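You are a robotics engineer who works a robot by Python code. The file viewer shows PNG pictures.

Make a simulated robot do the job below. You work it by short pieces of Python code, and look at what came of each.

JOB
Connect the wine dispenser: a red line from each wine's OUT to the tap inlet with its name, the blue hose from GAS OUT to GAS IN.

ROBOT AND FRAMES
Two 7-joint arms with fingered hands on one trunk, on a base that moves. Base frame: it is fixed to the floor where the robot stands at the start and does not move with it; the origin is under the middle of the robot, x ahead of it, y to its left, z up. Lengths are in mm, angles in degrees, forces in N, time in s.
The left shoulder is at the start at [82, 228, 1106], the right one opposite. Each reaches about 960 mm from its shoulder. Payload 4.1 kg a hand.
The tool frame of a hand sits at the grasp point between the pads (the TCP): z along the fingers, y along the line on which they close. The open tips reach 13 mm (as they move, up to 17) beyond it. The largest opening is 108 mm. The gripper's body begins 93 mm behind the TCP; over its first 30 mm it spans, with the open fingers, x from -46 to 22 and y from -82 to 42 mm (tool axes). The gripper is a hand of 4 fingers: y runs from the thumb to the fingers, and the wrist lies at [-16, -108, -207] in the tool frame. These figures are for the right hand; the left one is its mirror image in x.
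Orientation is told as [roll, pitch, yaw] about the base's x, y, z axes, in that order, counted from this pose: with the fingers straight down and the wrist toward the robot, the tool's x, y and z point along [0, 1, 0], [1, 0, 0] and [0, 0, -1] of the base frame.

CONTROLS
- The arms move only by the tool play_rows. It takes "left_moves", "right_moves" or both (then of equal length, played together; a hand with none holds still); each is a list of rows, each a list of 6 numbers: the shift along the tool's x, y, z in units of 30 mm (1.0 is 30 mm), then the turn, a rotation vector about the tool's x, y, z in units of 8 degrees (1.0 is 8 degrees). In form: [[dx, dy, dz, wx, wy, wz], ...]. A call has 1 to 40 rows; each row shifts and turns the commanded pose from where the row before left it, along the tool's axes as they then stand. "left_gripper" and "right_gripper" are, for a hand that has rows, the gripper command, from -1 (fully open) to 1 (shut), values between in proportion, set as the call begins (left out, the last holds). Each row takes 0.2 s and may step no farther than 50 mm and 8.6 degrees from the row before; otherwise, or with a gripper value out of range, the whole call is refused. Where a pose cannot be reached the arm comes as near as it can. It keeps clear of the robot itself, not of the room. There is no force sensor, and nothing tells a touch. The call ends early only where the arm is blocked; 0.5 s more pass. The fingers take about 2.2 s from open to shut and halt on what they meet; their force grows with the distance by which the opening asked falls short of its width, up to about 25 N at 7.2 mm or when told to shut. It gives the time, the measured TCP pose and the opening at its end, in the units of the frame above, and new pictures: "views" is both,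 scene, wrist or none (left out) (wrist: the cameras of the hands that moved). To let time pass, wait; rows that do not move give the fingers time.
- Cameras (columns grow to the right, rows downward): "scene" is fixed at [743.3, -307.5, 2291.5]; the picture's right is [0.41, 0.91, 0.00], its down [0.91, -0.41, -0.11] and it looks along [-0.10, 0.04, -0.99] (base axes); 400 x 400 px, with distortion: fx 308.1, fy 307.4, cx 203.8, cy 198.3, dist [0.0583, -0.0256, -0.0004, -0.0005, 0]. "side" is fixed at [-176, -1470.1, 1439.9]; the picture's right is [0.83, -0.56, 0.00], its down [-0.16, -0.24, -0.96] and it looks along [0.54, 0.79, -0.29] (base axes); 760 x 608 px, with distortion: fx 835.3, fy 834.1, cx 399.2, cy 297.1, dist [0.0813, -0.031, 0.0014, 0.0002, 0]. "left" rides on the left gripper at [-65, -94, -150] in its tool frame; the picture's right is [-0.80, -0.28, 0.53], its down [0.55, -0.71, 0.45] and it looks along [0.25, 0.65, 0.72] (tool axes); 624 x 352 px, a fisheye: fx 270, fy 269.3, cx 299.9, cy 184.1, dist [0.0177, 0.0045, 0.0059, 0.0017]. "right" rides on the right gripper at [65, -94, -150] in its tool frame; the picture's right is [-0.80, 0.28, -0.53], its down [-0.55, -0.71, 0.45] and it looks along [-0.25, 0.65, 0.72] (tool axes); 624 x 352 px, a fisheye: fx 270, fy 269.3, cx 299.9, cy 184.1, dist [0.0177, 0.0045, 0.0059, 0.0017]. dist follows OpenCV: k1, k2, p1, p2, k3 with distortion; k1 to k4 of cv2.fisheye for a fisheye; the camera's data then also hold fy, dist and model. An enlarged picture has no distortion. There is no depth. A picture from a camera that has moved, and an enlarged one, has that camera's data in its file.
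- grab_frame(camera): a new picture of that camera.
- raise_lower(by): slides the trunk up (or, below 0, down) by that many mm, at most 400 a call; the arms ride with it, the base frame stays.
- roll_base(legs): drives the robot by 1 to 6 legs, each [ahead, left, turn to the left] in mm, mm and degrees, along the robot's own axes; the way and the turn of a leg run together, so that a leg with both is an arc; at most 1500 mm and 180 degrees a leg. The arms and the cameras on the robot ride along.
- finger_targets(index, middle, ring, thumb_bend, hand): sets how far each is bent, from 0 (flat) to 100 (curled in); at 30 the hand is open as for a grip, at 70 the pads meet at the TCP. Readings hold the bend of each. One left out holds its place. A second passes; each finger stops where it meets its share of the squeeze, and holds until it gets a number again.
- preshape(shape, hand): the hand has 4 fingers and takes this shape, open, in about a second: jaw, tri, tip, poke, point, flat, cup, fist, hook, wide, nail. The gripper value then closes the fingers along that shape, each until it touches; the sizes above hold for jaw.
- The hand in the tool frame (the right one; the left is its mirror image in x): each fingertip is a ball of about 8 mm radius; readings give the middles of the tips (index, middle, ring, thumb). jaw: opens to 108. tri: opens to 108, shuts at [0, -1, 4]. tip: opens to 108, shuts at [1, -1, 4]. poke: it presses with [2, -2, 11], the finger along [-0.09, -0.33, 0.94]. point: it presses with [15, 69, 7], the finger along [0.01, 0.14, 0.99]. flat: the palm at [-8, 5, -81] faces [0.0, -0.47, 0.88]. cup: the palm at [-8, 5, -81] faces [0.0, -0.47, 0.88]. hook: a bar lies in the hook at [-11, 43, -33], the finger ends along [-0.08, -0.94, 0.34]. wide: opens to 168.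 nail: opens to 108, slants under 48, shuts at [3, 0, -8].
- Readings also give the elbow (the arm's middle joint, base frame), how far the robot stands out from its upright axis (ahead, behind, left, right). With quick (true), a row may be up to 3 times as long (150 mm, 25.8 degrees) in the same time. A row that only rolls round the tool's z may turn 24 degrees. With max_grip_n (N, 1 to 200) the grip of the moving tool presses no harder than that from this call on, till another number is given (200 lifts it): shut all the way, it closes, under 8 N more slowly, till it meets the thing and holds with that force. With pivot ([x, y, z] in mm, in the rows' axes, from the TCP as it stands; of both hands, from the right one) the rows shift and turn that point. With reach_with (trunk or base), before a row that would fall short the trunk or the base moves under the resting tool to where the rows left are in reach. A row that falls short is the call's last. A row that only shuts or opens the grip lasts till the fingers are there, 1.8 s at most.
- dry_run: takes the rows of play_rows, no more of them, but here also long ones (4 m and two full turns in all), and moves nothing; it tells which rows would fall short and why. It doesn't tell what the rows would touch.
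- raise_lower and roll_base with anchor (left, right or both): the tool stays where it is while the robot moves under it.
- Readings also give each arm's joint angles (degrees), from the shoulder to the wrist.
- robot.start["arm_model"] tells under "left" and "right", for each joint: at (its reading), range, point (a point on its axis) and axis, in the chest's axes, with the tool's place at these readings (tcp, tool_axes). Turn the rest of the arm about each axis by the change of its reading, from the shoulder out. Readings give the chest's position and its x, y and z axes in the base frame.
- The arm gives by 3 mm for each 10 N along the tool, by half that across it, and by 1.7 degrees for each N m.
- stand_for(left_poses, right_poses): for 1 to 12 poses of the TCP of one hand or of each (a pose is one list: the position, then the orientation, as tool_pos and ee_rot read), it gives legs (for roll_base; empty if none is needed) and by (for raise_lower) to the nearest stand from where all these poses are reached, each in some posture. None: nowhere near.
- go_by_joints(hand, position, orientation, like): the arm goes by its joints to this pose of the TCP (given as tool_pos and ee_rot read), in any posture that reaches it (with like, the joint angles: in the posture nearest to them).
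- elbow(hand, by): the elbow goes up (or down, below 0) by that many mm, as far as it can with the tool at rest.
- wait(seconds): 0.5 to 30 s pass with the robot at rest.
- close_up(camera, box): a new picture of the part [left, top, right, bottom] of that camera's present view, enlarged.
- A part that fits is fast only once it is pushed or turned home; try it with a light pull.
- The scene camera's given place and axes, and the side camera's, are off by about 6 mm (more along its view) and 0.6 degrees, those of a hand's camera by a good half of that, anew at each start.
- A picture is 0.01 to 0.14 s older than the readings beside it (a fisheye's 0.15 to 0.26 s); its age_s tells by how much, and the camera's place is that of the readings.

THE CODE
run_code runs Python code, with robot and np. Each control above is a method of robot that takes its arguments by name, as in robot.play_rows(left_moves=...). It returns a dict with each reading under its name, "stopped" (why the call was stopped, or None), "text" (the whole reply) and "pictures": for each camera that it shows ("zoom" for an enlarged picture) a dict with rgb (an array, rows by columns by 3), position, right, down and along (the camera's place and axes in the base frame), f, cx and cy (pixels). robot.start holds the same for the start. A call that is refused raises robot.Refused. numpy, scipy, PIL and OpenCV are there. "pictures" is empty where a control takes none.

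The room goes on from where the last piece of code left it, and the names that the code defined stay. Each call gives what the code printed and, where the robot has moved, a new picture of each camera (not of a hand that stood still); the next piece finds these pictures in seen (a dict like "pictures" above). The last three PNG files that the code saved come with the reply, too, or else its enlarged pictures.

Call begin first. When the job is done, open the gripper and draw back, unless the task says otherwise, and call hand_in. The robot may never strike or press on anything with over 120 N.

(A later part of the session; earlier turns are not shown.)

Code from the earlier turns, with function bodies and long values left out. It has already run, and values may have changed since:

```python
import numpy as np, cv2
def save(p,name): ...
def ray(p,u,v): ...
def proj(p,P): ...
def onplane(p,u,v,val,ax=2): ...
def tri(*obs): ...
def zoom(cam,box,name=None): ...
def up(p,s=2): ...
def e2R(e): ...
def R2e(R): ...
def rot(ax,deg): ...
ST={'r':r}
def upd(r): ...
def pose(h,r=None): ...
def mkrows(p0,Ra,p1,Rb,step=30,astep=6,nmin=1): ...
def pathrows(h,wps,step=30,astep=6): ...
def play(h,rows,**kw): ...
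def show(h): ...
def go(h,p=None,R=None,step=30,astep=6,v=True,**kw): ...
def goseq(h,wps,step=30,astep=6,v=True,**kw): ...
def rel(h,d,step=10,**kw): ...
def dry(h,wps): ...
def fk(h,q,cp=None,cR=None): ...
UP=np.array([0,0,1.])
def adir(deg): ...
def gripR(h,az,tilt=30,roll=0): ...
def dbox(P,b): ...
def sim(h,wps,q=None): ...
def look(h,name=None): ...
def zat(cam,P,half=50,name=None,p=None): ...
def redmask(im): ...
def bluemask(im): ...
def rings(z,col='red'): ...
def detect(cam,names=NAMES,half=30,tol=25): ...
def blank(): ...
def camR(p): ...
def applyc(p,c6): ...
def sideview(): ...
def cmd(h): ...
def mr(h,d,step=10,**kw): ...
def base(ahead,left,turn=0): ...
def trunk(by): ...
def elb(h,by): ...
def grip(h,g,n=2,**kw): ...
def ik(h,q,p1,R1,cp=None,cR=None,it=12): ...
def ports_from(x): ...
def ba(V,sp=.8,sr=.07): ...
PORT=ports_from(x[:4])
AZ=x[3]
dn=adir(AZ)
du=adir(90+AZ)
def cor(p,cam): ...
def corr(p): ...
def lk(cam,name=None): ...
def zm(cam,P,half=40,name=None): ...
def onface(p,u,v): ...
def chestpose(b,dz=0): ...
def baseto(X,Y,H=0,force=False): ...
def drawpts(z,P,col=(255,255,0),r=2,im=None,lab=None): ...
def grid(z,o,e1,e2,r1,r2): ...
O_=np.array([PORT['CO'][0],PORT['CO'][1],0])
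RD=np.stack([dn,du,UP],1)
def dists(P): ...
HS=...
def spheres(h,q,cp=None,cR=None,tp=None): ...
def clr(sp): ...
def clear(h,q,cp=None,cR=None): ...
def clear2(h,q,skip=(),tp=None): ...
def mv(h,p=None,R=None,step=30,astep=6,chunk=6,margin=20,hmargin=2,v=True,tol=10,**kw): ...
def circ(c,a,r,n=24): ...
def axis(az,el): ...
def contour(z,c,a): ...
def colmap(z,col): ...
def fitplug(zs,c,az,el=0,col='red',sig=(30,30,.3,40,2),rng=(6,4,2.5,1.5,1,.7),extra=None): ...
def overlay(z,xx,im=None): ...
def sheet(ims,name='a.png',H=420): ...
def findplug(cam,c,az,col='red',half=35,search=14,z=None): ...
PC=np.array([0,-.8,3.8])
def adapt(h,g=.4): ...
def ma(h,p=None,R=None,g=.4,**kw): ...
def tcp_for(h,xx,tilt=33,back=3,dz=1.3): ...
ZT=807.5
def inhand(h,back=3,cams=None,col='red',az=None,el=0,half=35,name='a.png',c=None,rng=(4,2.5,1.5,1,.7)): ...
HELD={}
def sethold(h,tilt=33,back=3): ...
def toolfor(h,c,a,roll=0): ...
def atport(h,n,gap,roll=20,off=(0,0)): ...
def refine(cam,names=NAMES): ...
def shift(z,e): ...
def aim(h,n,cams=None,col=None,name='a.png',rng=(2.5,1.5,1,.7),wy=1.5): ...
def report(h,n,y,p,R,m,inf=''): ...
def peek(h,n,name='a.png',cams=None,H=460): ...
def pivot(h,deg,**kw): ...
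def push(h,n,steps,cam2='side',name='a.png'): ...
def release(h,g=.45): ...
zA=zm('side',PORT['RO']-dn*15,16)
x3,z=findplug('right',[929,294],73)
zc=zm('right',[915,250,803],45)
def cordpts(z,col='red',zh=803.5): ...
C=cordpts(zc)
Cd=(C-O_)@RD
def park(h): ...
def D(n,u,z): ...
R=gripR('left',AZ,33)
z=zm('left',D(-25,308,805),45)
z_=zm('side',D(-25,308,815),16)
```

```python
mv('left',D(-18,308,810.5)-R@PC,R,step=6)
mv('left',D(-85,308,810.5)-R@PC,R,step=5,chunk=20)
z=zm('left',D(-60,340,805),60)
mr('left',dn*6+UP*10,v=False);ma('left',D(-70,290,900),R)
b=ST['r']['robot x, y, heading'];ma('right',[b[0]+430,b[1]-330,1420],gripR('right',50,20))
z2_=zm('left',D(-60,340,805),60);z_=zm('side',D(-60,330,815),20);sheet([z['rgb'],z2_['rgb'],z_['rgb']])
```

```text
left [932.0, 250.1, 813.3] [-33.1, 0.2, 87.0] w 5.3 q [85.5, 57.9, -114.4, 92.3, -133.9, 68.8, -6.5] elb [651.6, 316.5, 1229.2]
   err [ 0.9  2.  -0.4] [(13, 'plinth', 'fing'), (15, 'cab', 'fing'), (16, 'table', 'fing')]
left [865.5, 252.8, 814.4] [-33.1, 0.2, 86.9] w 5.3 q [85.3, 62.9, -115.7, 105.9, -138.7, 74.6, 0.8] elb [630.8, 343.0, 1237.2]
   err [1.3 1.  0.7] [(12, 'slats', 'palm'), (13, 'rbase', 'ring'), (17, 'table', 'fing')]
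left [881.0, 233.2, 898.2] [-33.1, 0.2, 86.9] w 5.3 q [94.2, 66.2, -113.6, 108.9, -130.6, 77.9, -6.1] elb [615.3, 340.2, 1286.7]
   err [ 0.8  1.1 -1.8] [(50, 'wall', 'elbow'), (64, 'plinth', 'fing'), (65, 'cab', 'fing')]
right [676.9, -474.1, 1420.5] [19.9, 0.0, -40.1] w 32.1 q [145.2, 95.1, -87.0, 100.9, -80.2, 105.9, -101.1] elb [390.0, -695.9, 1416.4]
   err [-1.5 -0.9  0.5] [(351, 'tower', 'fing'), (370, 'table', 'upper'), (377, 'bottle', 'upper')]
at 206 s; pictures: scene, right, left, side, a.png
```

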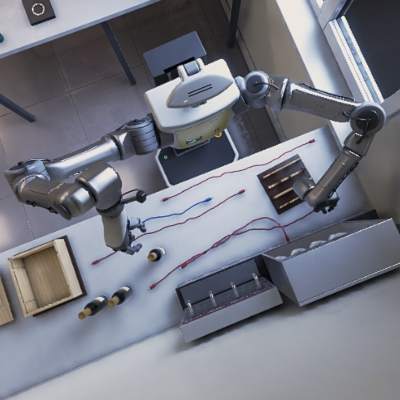

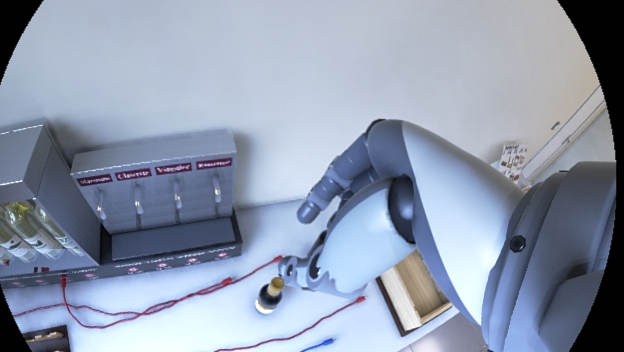

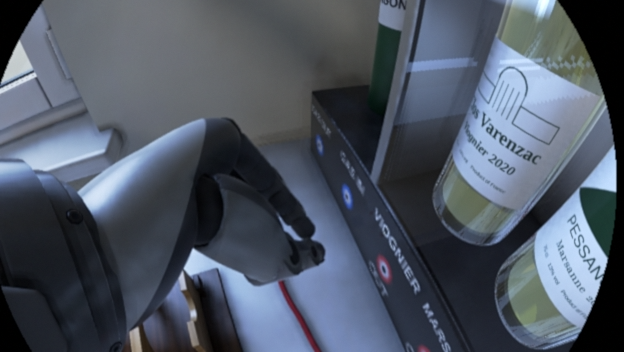

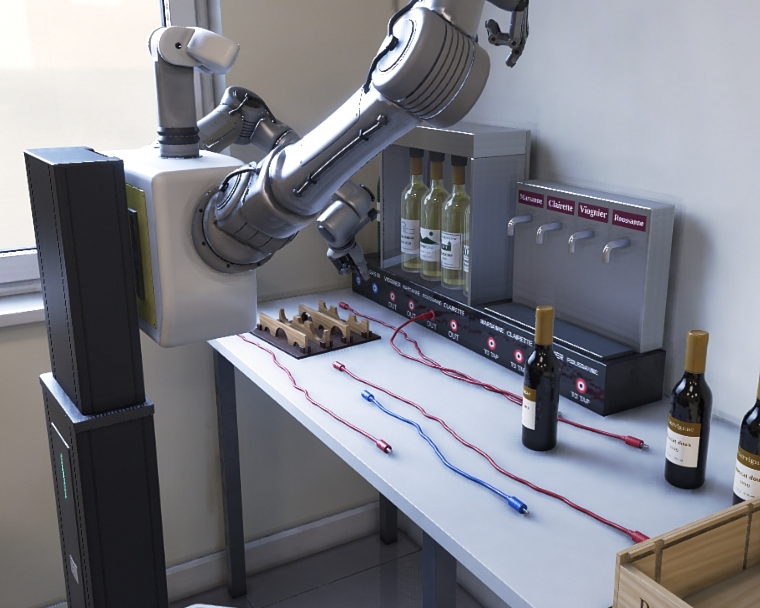

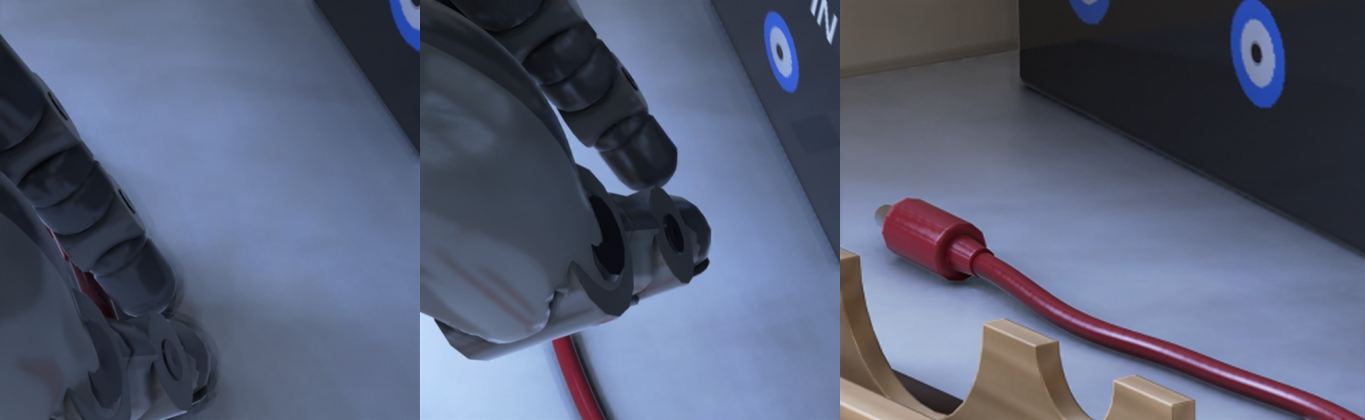

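```python
def brel(x,y,z):
    b=ST['r']['robot x, y, heading'];return np.array([b[0],b[1],0])+rot(UP,b[2])@np.array([x,y,z])
ma('left',[760,130,1100],gripR('left',-20,28),v=False)
ma('left',[680,0,1300],gripR('left',-50,20),v=False)
ma('left',brel(380,20,1480),gripR('left',-70,10))
baseto(285,-100,33)
sim('right',[([760,-100,1250],gripR('right',70,25)),([830,250,950],gripR('right',85,33)),([860,290,814],gripR('right',90,33)),([870,240,880],gripR('right',40,33,10)),(PORT['VO']-dn*20,gripR('right',AZ,33,20))])
```

```text
left [629.2, -131.2, 1479.2] [-9.9, 0.4, 20.3] w 5.3 q [152.7, 53.8, -82.7, 83.9, -65.7, 106.0, -92.7] elb [479.0, 190.2, 1557.2]
   err [ 0.6 -4.  -0.8] [(212, 'wall', 'elbow'), (344, 'cab', 'fing'), (378, 'table', 'upper')]
way (108, 'wall', 'elbow', 'left')
base [274.4, -92.2, 32.9] [469.0, 289.0, 400.0, 630.0]
[ 760. -100. 1250.] q [139.  96. -92. 134. -85.  97. -59.] err 0.000 end [(134, 'cab', 'fing'), (191, 'tower', 'fing'), (271, 'bottle', 'upper')] worst (127, 'cab', 'fing')
[830. 250. 950.] q [ 102.   39. -102.  104. -131.   67.  -27.] err 0.000 end [(33, 'cab', 'elbow'), (101, 'gas', 'fing'), (102, 'plinth', 'ring')] worst (33, 'cab', 'elbow')
[860. 290. 814.] q [  89.   29. -106.   87. -143.   55.  -28.] err 0.000 end [(17, 'table', 'fing'), (21, 'rbase', 'fing'), (26, 'slats', 'fing')] worst (17, 'table', 'fing')
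[870. 240. 880.] q [  90.   28.  -95.   83. -120.   87.   -4.] err 0.000 end [(40, 'cab', 'elbow'), (52, 'plinth', 'fing'), (62, 'slats', 'ring')] worst (29, 'table', 'fing')
[929.  209.3 838.7] q [  83.   22.  -88.   59. -113.   94.   17.] err 0.000 end [(10, 'plinth', 'fing'), (12, 'cab', 'fing'), (32, 'table', 'fing')] worst (10, 'plinth', 'fing')
at 216 s; pictures: scene, right, left, side
```

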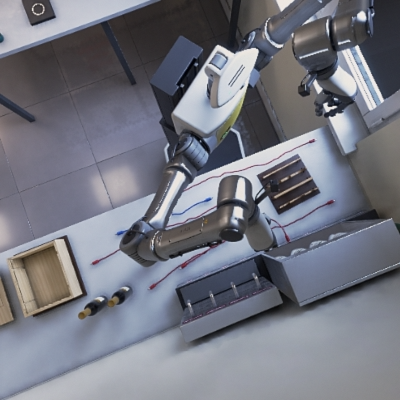

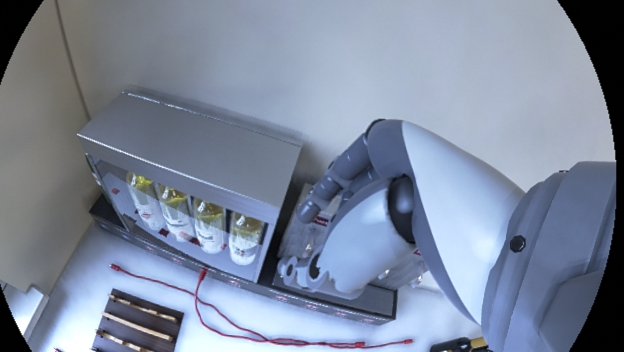

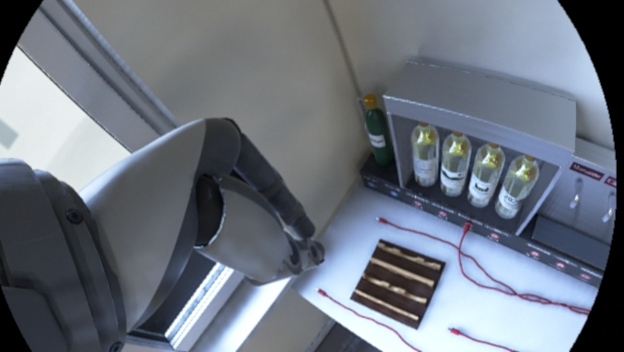

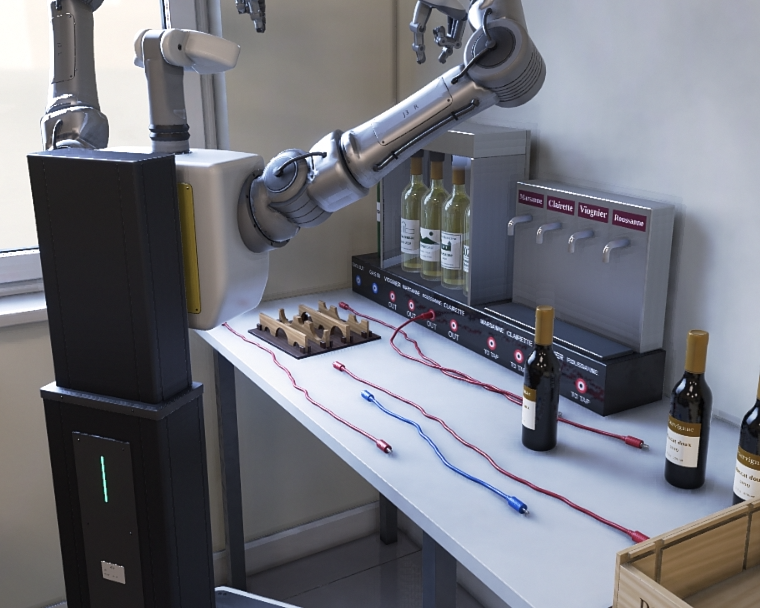

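```python
baseto(230,-80,33)
sdc=lk('side');c0=onplane(sdc,343,305,ZT);print(c0)
ma('right',[740,-80,1250],gripR('right',75,25),v=False,g=.6);ma('right',[790,180,1020],gripR('right',85,33),v=False,g=.5)
ma('right',c0+[-36,-5,90],gripR('right',85,33))
xx,z=findplug('right',c0,85);sheet([overlay(z,xx)])
```

```text
way (93, 'wall', 'elbow', 'left')
base [229.2, -79.5, 32.6] [468.0, 289.0, 404.0, 627.0]
[860.2 303.1 807.5]
right [823.7, 297.2, 897.4] [32.9, 0.1, -5.2] w 32.1 q [95.1, 34.4, -101.2, 92.9, -135.0, 62.3, -31.1] elb [783.7, -84.6, 1255.8]
   err [-0.5 -0.9 -0.1] [(55, 'slats', 'fing'), (70, 'cab', 'elbow'), (91, 'rbase', 'fing')]
plug [859.5 299.2 807.5  89.    0. ] [(46, 58, 0.19)] 0.94
at 226 s; pictures: scene, right, left, side, a.png
```

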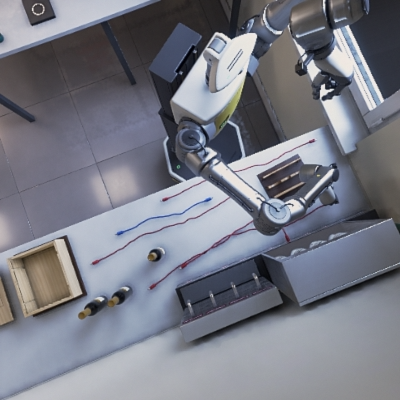

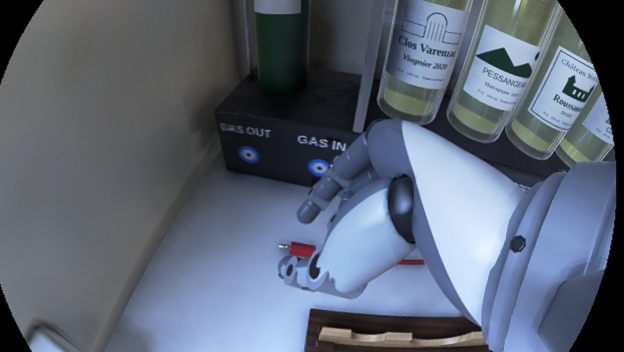

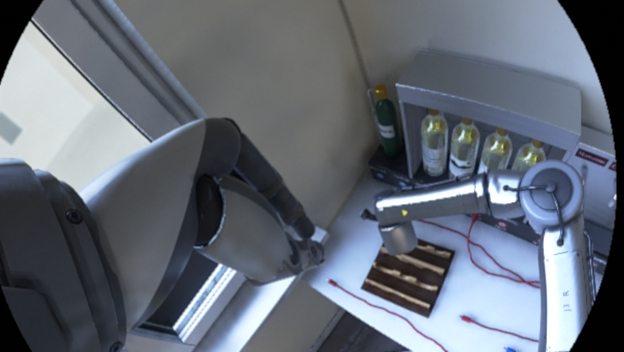

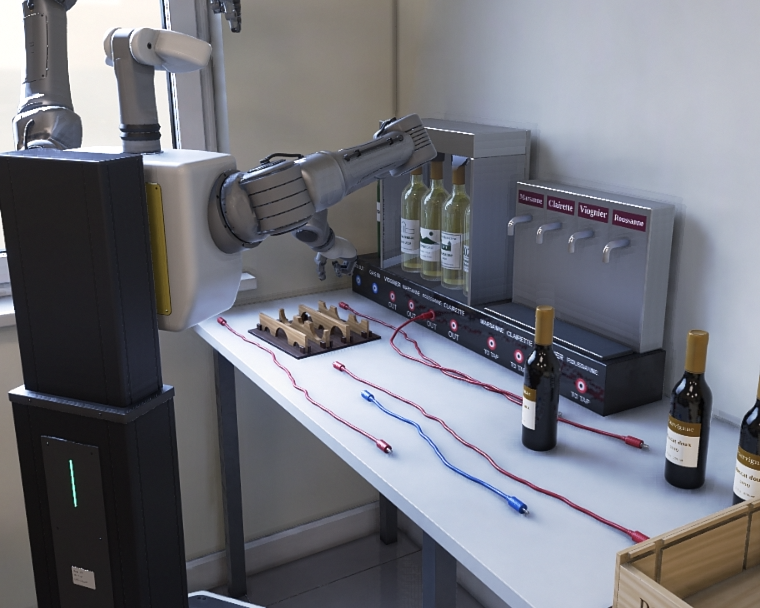

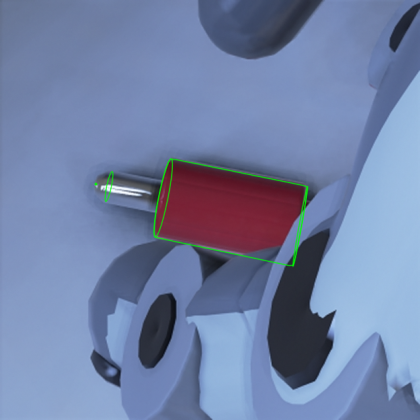

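```python
def descend(h,xx,col='red',back=3,g=.5,tilt=33):
    grip(h,g,max_grip_n=200)
    p,R=tcp_for(h,xx,tilt,back,dz=.7)
    ma(h,p+UP*45,R,step=15,v=False);ma(h,p+UP*18,R,step=10,v=False);ma(h,p+UP*7,R,step=5,v=False)
    z=zm(h,xx[:3],35);xb,inf=fitplug([z],xx[:3],xx[3],col=col,sig=(10,10,.05,20,.3),rng=(2.5,1.5,1,.7))
    pm,Rm=pose(h);d=xb[:3]-xx[:3]-(pm-cmd(h)[0]);d[2]=0;print('refit',xb,inf,'shift',d)
    if np.linalg.norm(d)<5 and inf[0][0]>30: p=p+d*.8
    mv(h,p+UP*5,R,v=False);mv(h,p,R,step=2.5,hmargin=0)
    return overlay(z,xb)
def pick(h,xx,col='red',back=3,f=9,lift=35,tilt=33,g=.5):
    im=descend(h,xx,col,back,g,tilt)
    grip(h,1,n=8,max_grip_n=f);sethold(h,tilt,back)
    mr(h,UP*12,step=4,v=False);ma(h,cmd(h)[0]+UP*(lift-12),None,step=8)
    return im
im=pick('right',xx)
y,zs=inhand('right',name=None);sheet([im]+[overlay(z,y) for z in zs],H=400)
```

```text
right w 24.4 [0.3, 21.2, 4.2] [-1.1, -21.5, 2.8]
refit [859.8 299.8 807.5  88.4  -0. ] [(42, 58, 0.19)] shift [0.6 0.6 0. ]
right [860.0, 294.5, 814.5] [33.6, 0.1, -1.1] w 25.2 q [86.3, 32.7, -103.0, 83.7, -143.6, 51.8, -33.3] elb [787.4, -87.2, 1192.3]
   err [-0.7 -0.1  3.1] [(17, 'table', 'fing'), (18, 'rbase', 'fing'), (22, 'slats', 'fing')]
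right w 7.9 [0.6, 9.6, 4.3] [-0.4, -16.2, 3.2]
right [859.6, 293.1, 846.0] [33.3, -0.2, -1.2] w 6.5 q [89.2, 34.8, -102.4, 86.3, -140.6, 53.1, -35.1] elb [791.9, -95.5, 1216.3]
   err [-1.1 -1.5 -0.4] [(36, 'slats', 'fing'), (44, 'rbase', 'fing'), (46, 'plinth', 'fing')]
plug [859.2 300.5 837.7  90.5   1. ] [(37, 58, 0.13), (31, 58, 0.06)] rel pinch (along,y,up) [ 4.3  2.4 -5.1] tilt 32.3 skew -1.7
at 237 s; pictures: scene, right, side, a.png
```

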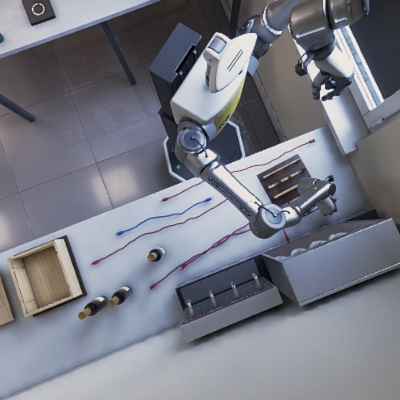

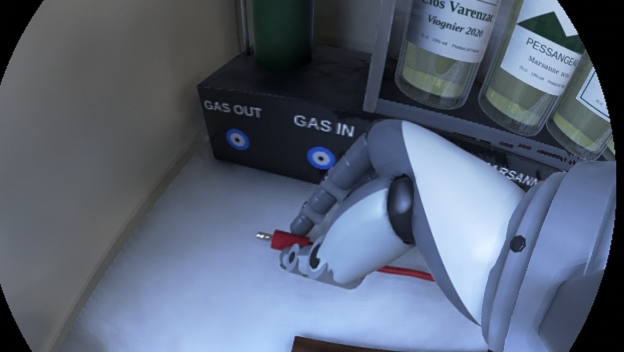

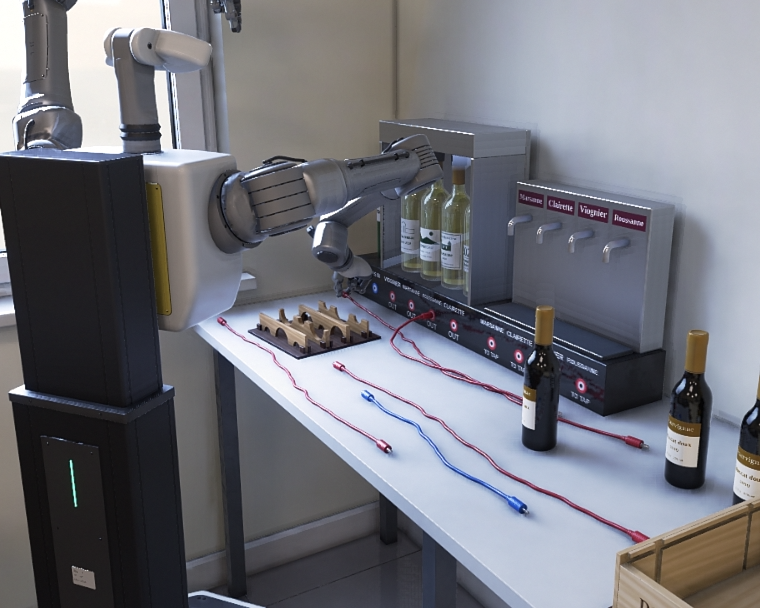

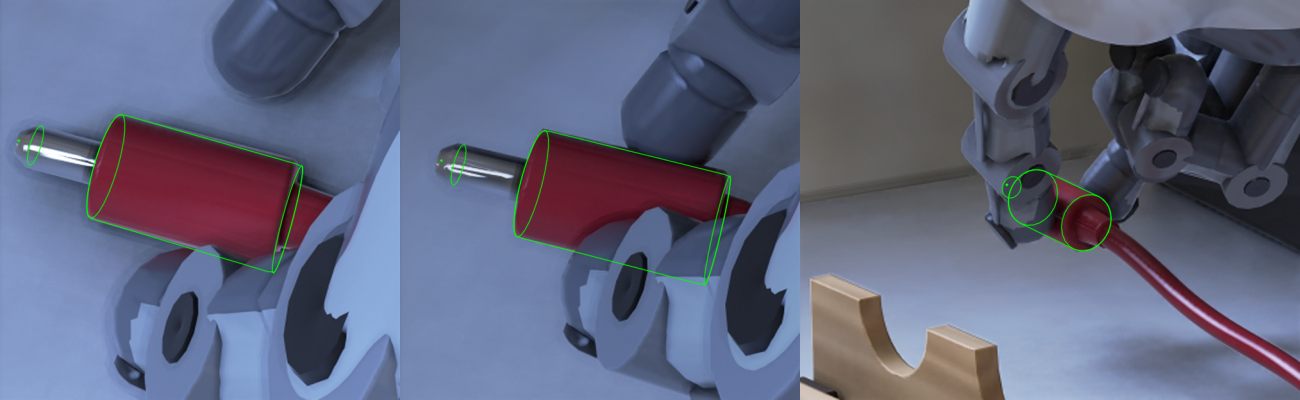

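```python
ma('right',*toolfor('right',[865,260,865],adir(50),5),step=20,v=False)
ma('right',*toolfor('right',[885,215,850],adir(5),10),step=20,v=False)
ma('right',*atport('right','VO',18,10),step=10)
y=aim('right','VO',name='b.png',rng=(4,2.5,1.5,1,.7))
mv('right',*atport('right','VO',5,10),step=5);y=aim('right','VO')
```

```text
right [897.3, 211.0, 846.5] [31.8, 10.1, -95.0] w 6.7 q [84.0, 19.0, -90.0, 50.4, -111.1, 100.8, 9.5] elb [745.0, -14.5, 1153.9]
   err [-0.4  1.7 -0.4] [(45, 'table', 'fing'), (46, 'plinth', 'fing'), (46, 'slats', 'fing')]
refine right ['GI', 'MO'] [-1.8  0.2 -0.6]
tip-port (n,u,z) [-17.7   3.9   4.2] daz 3.6 el 8.3 [(25, 58, 0.21), (23, 58, 0.1)] rel pinch [ 6.6  1.1 -4.8]
right [910.4, 207.3, 848.9] [23.2, 10.0, -100.2] w 6.7 q [83.3, 18.4, -86.6, 40.6, -106.7, 101.3, 0.6] elb [746.6, -9.4, 1149.0]
   err [ 1.6 -1.4  2.1] [(9, 'cab', 'cam'), (22, 'gas', 'cam'), (30, 'plinth', 'fing')]
refine right [] [0. 0. 0.]
tip-port (n,u,z) [-3.3  1.1  2. ] daz 0.3 el 3.8 [(15, 58, 0.17), (29, 58, 0.08)] rel pinch [ 6.2 -0.9 -7.4]
at 246 s; pictures: scene, right, side, b.png, a.png
```

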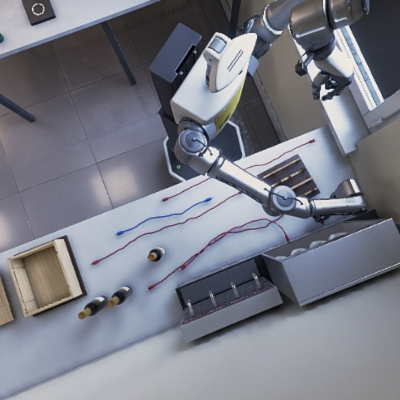

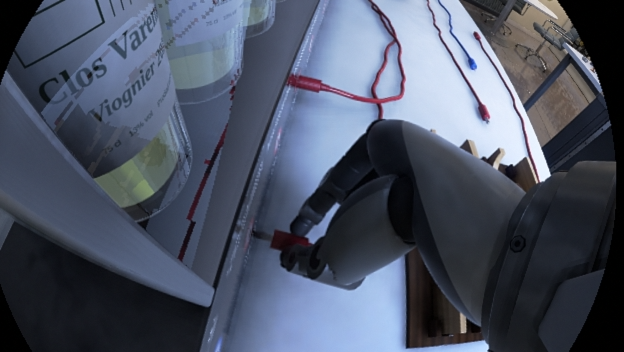

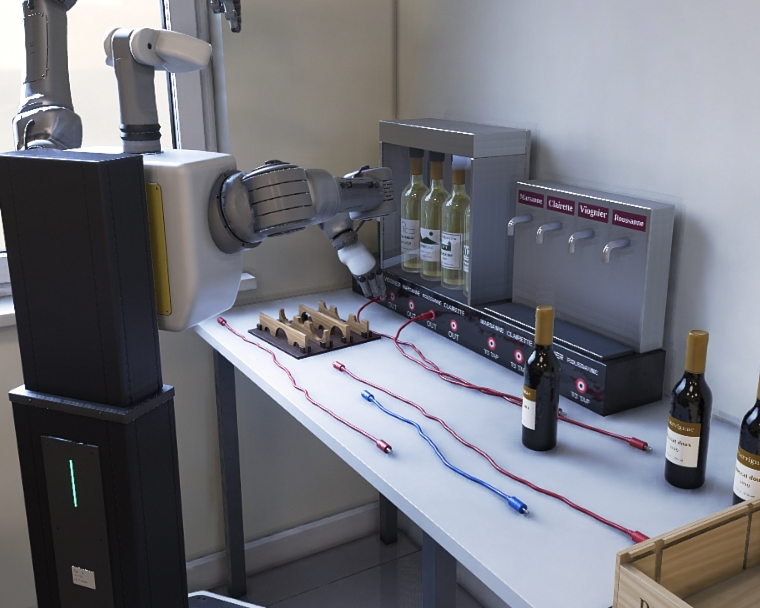

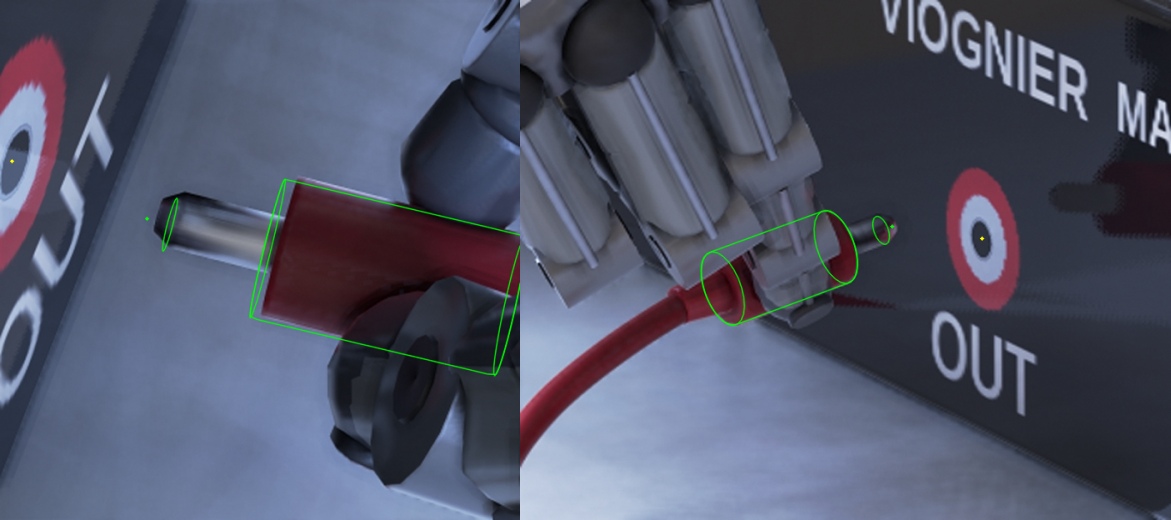

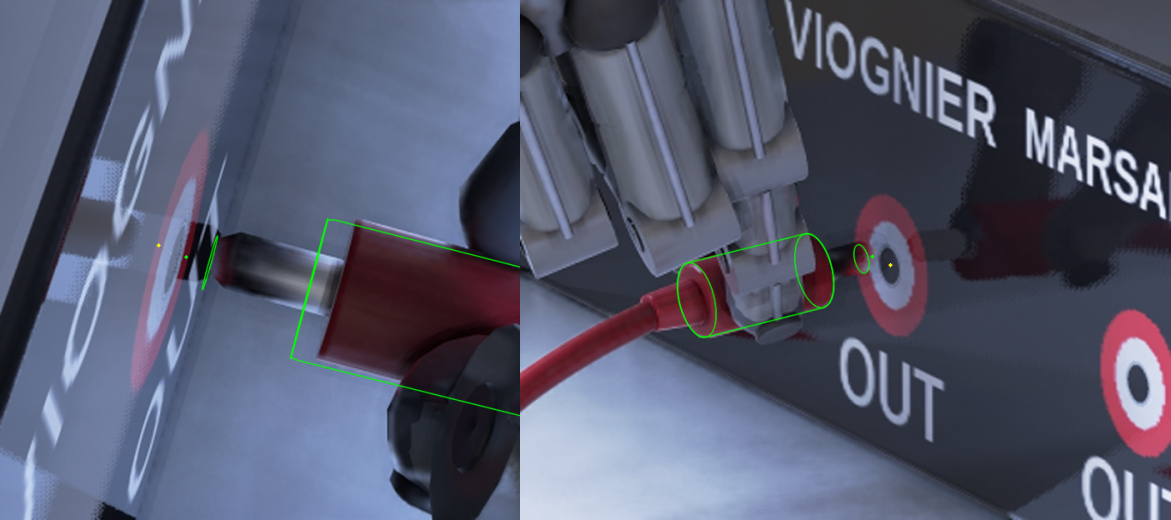

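```python
mr('right',-UP*2.5,step=2,v=False)
peek('right','VO','b.png')
mr('right',dn*8.5,step=2,hmargin=-2)
peek('right','VO')
```

```text
right [919.8, 207.5, 847.6] [23.3, 10.1, -100.2] w 5.8 q [83.3, 17.7, -86.8, 38.0, -107.0, 100.6, -1.2] elb [743.5, -6.6, 1150.0]
   err [0.9 0.7 1.2] [(0, 'cab', 'cam'), (13, 'gas', 'cam'), (21, 'plinth', 'fing')]
at 248 s; pictures: scene, right, side, b.png, a.png
```

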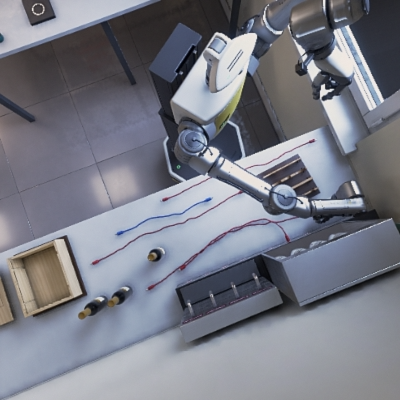

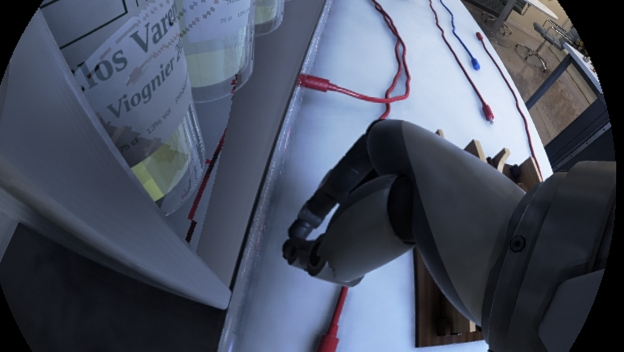

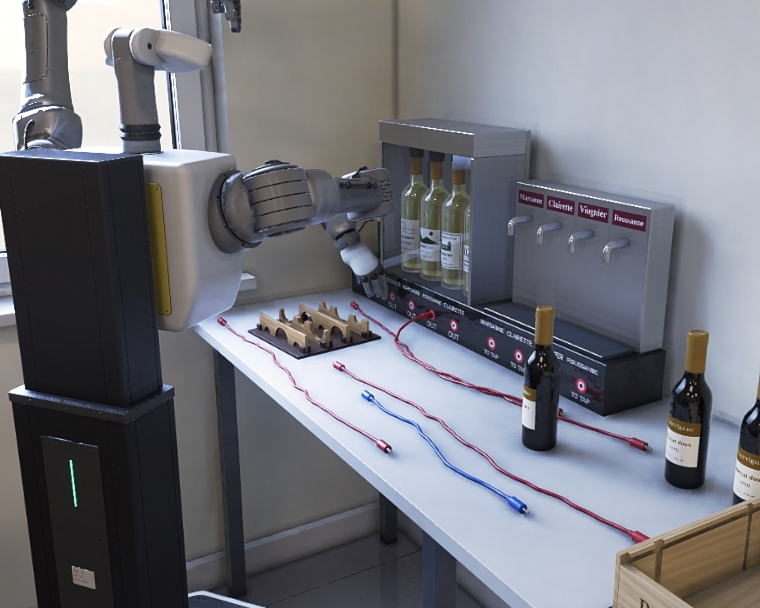

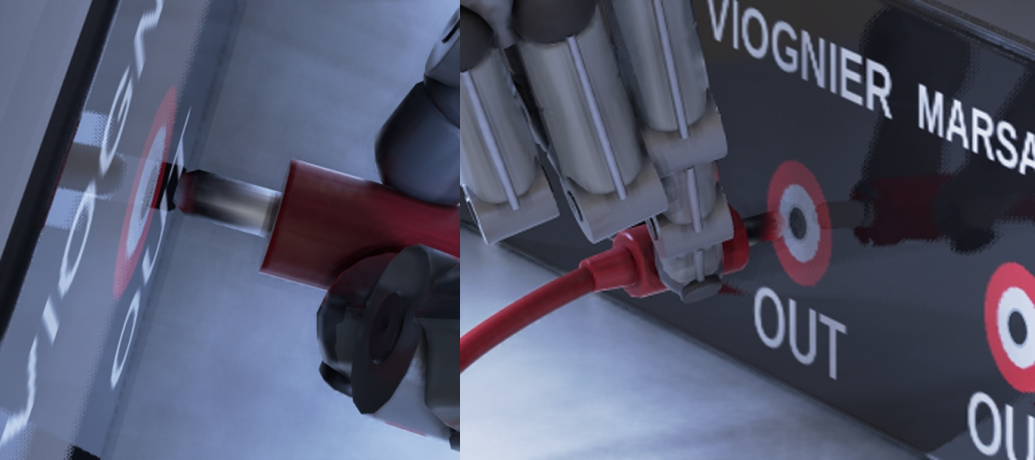

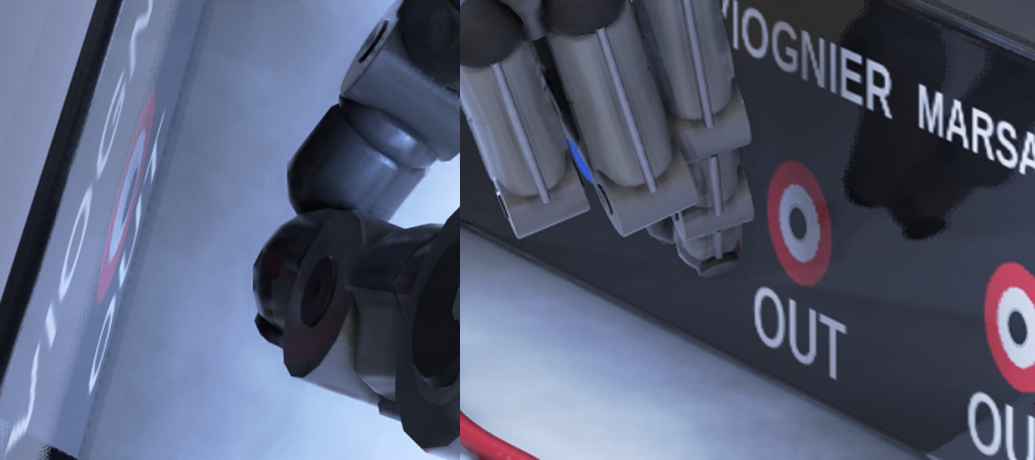

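```python
mr('right',-dn*35+UP*25,step=10,v=False,hmargin=-3)
ma('right',[850,230,930],gripR('right',60,30),g=.7)
grip('right',0,max_grip_n=200);upd(robot.preshape(shape='nail',hand='right'));grip('right',.5,n=6)
ims=[]
def handview(h,half=17):
    p,R=pose(h);z=zm('side',p+R@np.array([0,0,-20]),half);ft=np.array(ST['r'][h+'_fingertips']);im=drawpts(z,[p+R@f for f in ft])
    return drawpts(z,[p+R@((ft[0]+ft[3])/2)+UP*k for k in(-10,0,10)],(0,255,0),im=im)
ims.append(handview('right'));grip('right',.75,n=6);ims.append(handview('right'));print(ST['r']['right_bend'],ST['r']['right_fingertips'])
sheet(ims,H=520)
```

```text
right [850.3, 228.9, 929.6] [30.1, -0.2, -30.0] w 0.3 q [95.5, 37.1, -96.7, 94.5, -125.9, 83.6, -22.2] elb [787.9, -98.6, 1261.3]
   err [ 0.3 -1.1 -0.4] [(66, 'cab', 'elbow'), (80, 'plinth', 'fing'), (91, 'slats', 'fing')]
right w 53.9 [-0.8, 35.0, 3.7] [-3.2, -34.9, 2.6]
right w 28.3 [2.4, 21.6, -7.6] [-0.2, -22.2, -9.5]
right w 12.2 [3.5, 14.4, -7.3] [1.1, -14.7, -9.0]
[72.0, 93.0, 95.0, 30.0] [[3.5, 14.4, -7.3], [-9.4, -4.4, -50.8], [-27.3, -7.8, -59.6], [1.1, -14.7, -9.0]]
at 260 s; pictures: scene, right, side, a.png
```

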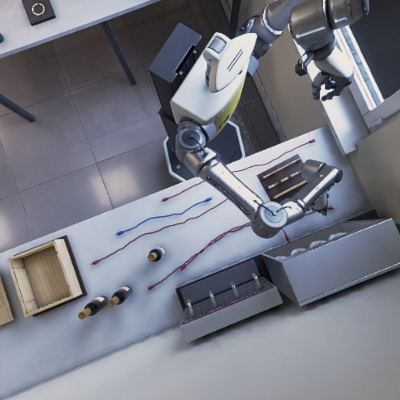

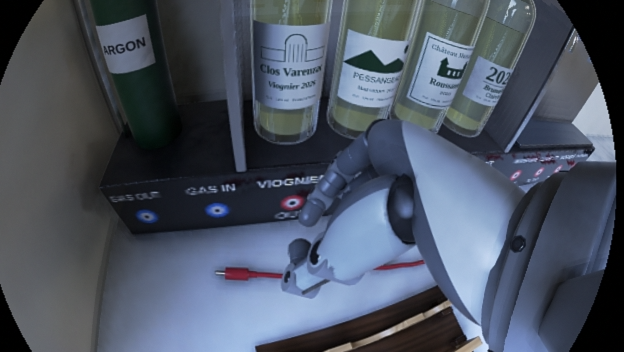

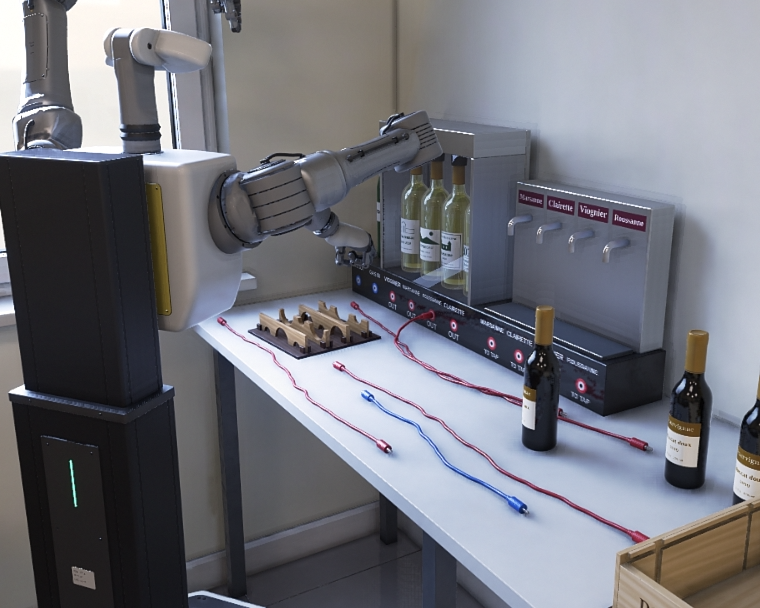

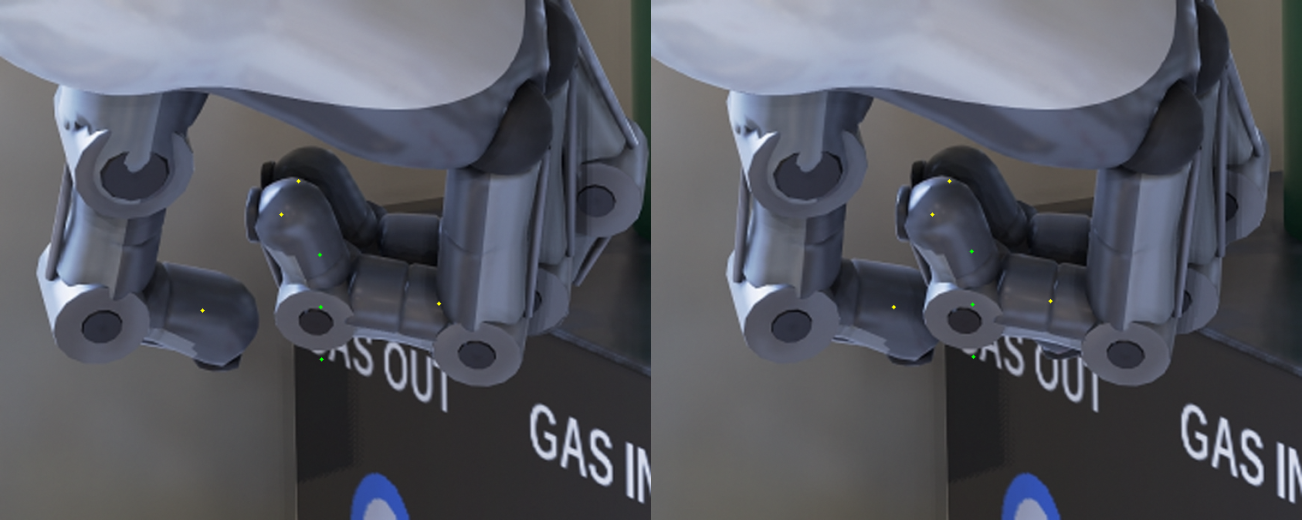

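```python
HS_tip=list(HS)
HS_nail=[('tip',(2,15,-8),8),('tip',(1,-15,-9),8),('tip',(4,30,-15),10),('fing',(6,42,-40),11),('fing',(8,38,-62),11),('tip',(0,-38,-10),10)]+[s for s in HS_tip[5:] if s[1]!=(0,-27,-15)]
HS=HS_nail
def pc(h,shape=None):
    shape=shape or ST['r'][h+'_shape'];s=1 if h=='right' else -1
    return np.array([2.*s,-.3,-8.3]) if shape=='nail' else np.array([0,-.8,3.8])
def tcp_for(h,xx,tilt=30,back=3,dz=2.):
    R=gripR(h,xx[3],tilt);return xx[:3]-adir(xx[3])*back+UP*dz-R@pc(h),R
def sethold(h,tilt=30,back=3):
    s=1 if h=='right' else -1;t=np.radians(tilt);a=np.array([s*np.cos(t),0,np.sin(t)]);u=np.array([s*np.sin(t),0,-np.cos(t)]);HELD[h]=(pc(h)+a*back-u*4,a)
def descend(h,xx,col='red',back=3,g=.5,tilt=30,dz=2.5):
    grip(h,g,max_grip_n=200)
    p,R=tcp_for(h,xx,tilt,back,dz=dz)
    ma(h,p+UP*45,R,step=15,v=False);ma(h,p+UP*18,R,step=10,v=False);ma(h,p+UP*7,R,step=5,v=False)
    z=zm(h,xx[:3],35);xb,inf=fitplug([z],xx[:3],xx[3],col=col,sig=(10,10,.05,20,.3),rng=(2.5,1.5,1,.7))
    pm,Rm=pose(h);d=xb[:3]-xx[:3]-(pm-cmd(h)[0]);d[2]=0;print('refit',xb,inf,'shift',d)
    if np.linalg.norm(d)<5 and inf[0][0]>30: p=p+d*.8
    mv(h,p+UP*5,R,v=False);mv(h,p,R,step=2.5,hmargin=0)
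    return overlay(z,xb)
grip('right',.5,n=4)
c0=onplane(lk('side'),356,305,ZT);print(c0)
ma('right',c0+[-40,-5,80],gripR('right',80,30))
xx,z=findplug('right',c0,80)
im=descend('right',xx,back=4)
z_=zm('side',xx[:3],12);z1_=zm('right',xx[:3],35)
sheet([overlay(z,xx),z1_['rgb'],z_['rgb']],H=400)
```

```text
right w 26.6 [2.3, 20.3, -6.7] [-0.5, -21.8, -10.0]
[887.5 284.  807.5]
right [849.9, 278.5, 888.6] [29.8, 0.1, -10.1] w 26.6 q [92.0, 35.6, -98.3, 89.9, -133.0, 66.2, -35.5] elb [788.7, -93.3, 1238.8]
   err [ 2.4 -0.5  1.1] [(53, 'cab', 'fing'), (57, 'plinth', 'fing'), (68, 'gas', 'fing')]
plug [883.5 290.8 807.5  78.1  -0. ] [(42, 58, 0.15)] 0.86
right w 26.6 [2.3, 20.3, -6.7] [-0.5, -21.8, -10.0]
refit [884.7 292.9 807.5  76.4  -0. ] [(30, 58, 0.22)] shift [1.5 1.8 0. ]
right [883.3, 289.1, 802.8] [30.2, 0.0, -12.0] w 26.6 q [84.1, 29.6, -99.7, 76.8, -138.7, 60.1, -35.2] elb [782.8, -75.2, 1172.5]
   err [-0.2 -0.1  1. ] [(9, 'table', 'ring'), (19, 'plinth', 'fing'), (21, 'cab', 'fing')]
at 268 s; pictures: scene, right, side, a.png
```

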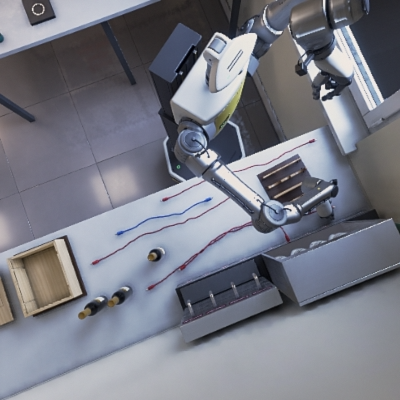

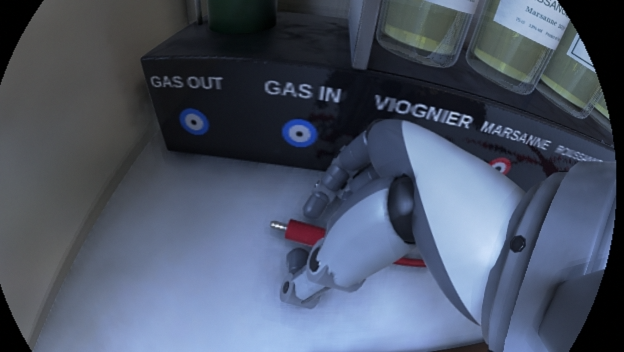

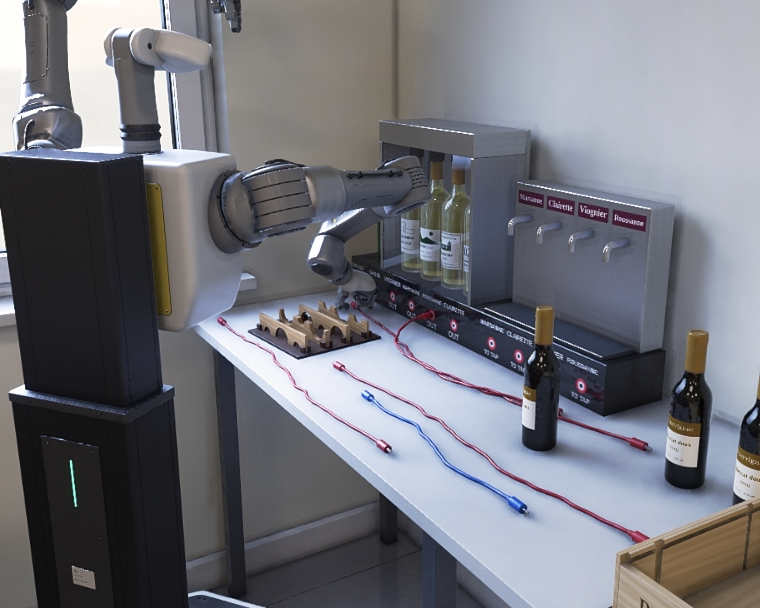

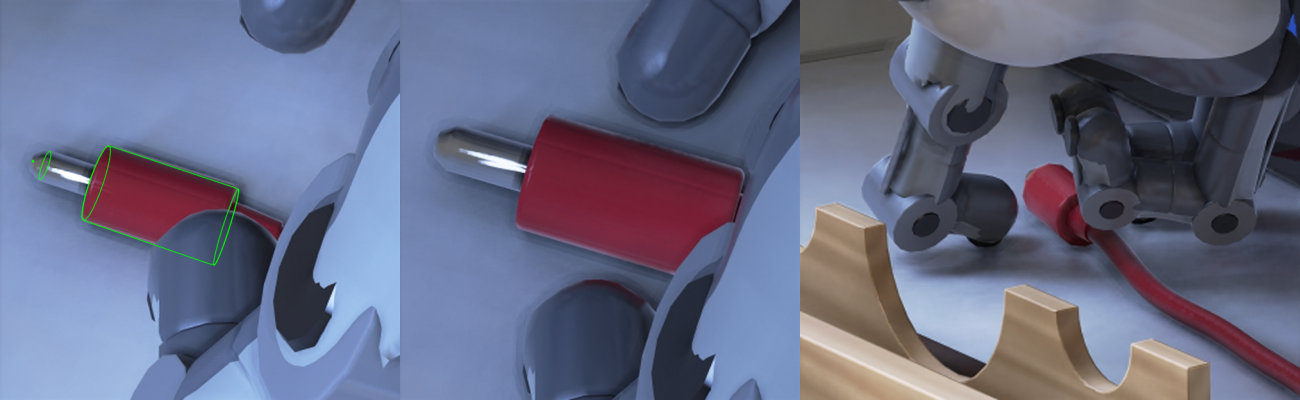

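```python
mr('right',-UP*.8,v=False,hmargin=0)
grip('right',1,n=8,max_grip_n=5);sethold('right',30,4)
mr('right',UP*16,step=8,v=False,hmargin=0);ma('right',cmd('right')[0]+UP*16,None,step=8)
y,zs=inhand('right',name=None);ims=[overlay(z,y) for z in zs]
grip('right',1,n=4,max_grip_n=200);y,zs=inhand('right',name=None)
upd(robot.wait(seconds=3));y,zs=inhand('right',name=None);print(ST['r']['right_fingertips'])
sheet(ims,'b.png',400);sheet([overlay(z,y) for z in zs],'a.png',400)
```

```text
right w 9.4 [2.0, 12.7, -7.7] [0.9, -14.0, -9.1]
right [883.4, 290.0, 832.9] [30.3, -0.1, -12.0] w 9.1 q [86.6, 31.5, -98.9, 79.4, -136.4, 61.5, -36.4] elb [787.7, -83.9, 1195.6]
   err [-0.1  0.8 -0.1] [(19, 'plinth', 'fing'), (21, 'cab', 'fing'), (35, 'gas', 'fing')]
plug [884.6 287.8 836.4  78.2   2.7] [(22, 58, 0.08), (29, 58, 0.09)] rel pinch (along,y,up) [ 0.9  2.3 -4.5] tilt 27.6 skew -0.2
right w 9.3 [2.3, 12.2, -8.4] [0.9, -12.9, -8.7]
plug [883.9 286.4 837.1  79.4   2.9] [(32, 58, 0.05), (27, 58, 0.08)] rel pinch (along,y,up) [-0.7  1.2 -3.4] tilt 27.4 skew -1.4
plug [884.1 286.4 837.1  79.4   3. ] [(32, 58, 0.06), (27, 58, 0.09)] rel pinch (along,y,up) [-1.5  1.7 -3. ] tilt 27.3 skew -1.4
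[[3.4, 11.6, -6.8], [-8.8, -2.9, -63.3], [-26.8, -4.9, -71.3], [0.9, -12.9, -8.7]]
at 276 s; pictures: scene, right, side, b.png, a.png
```

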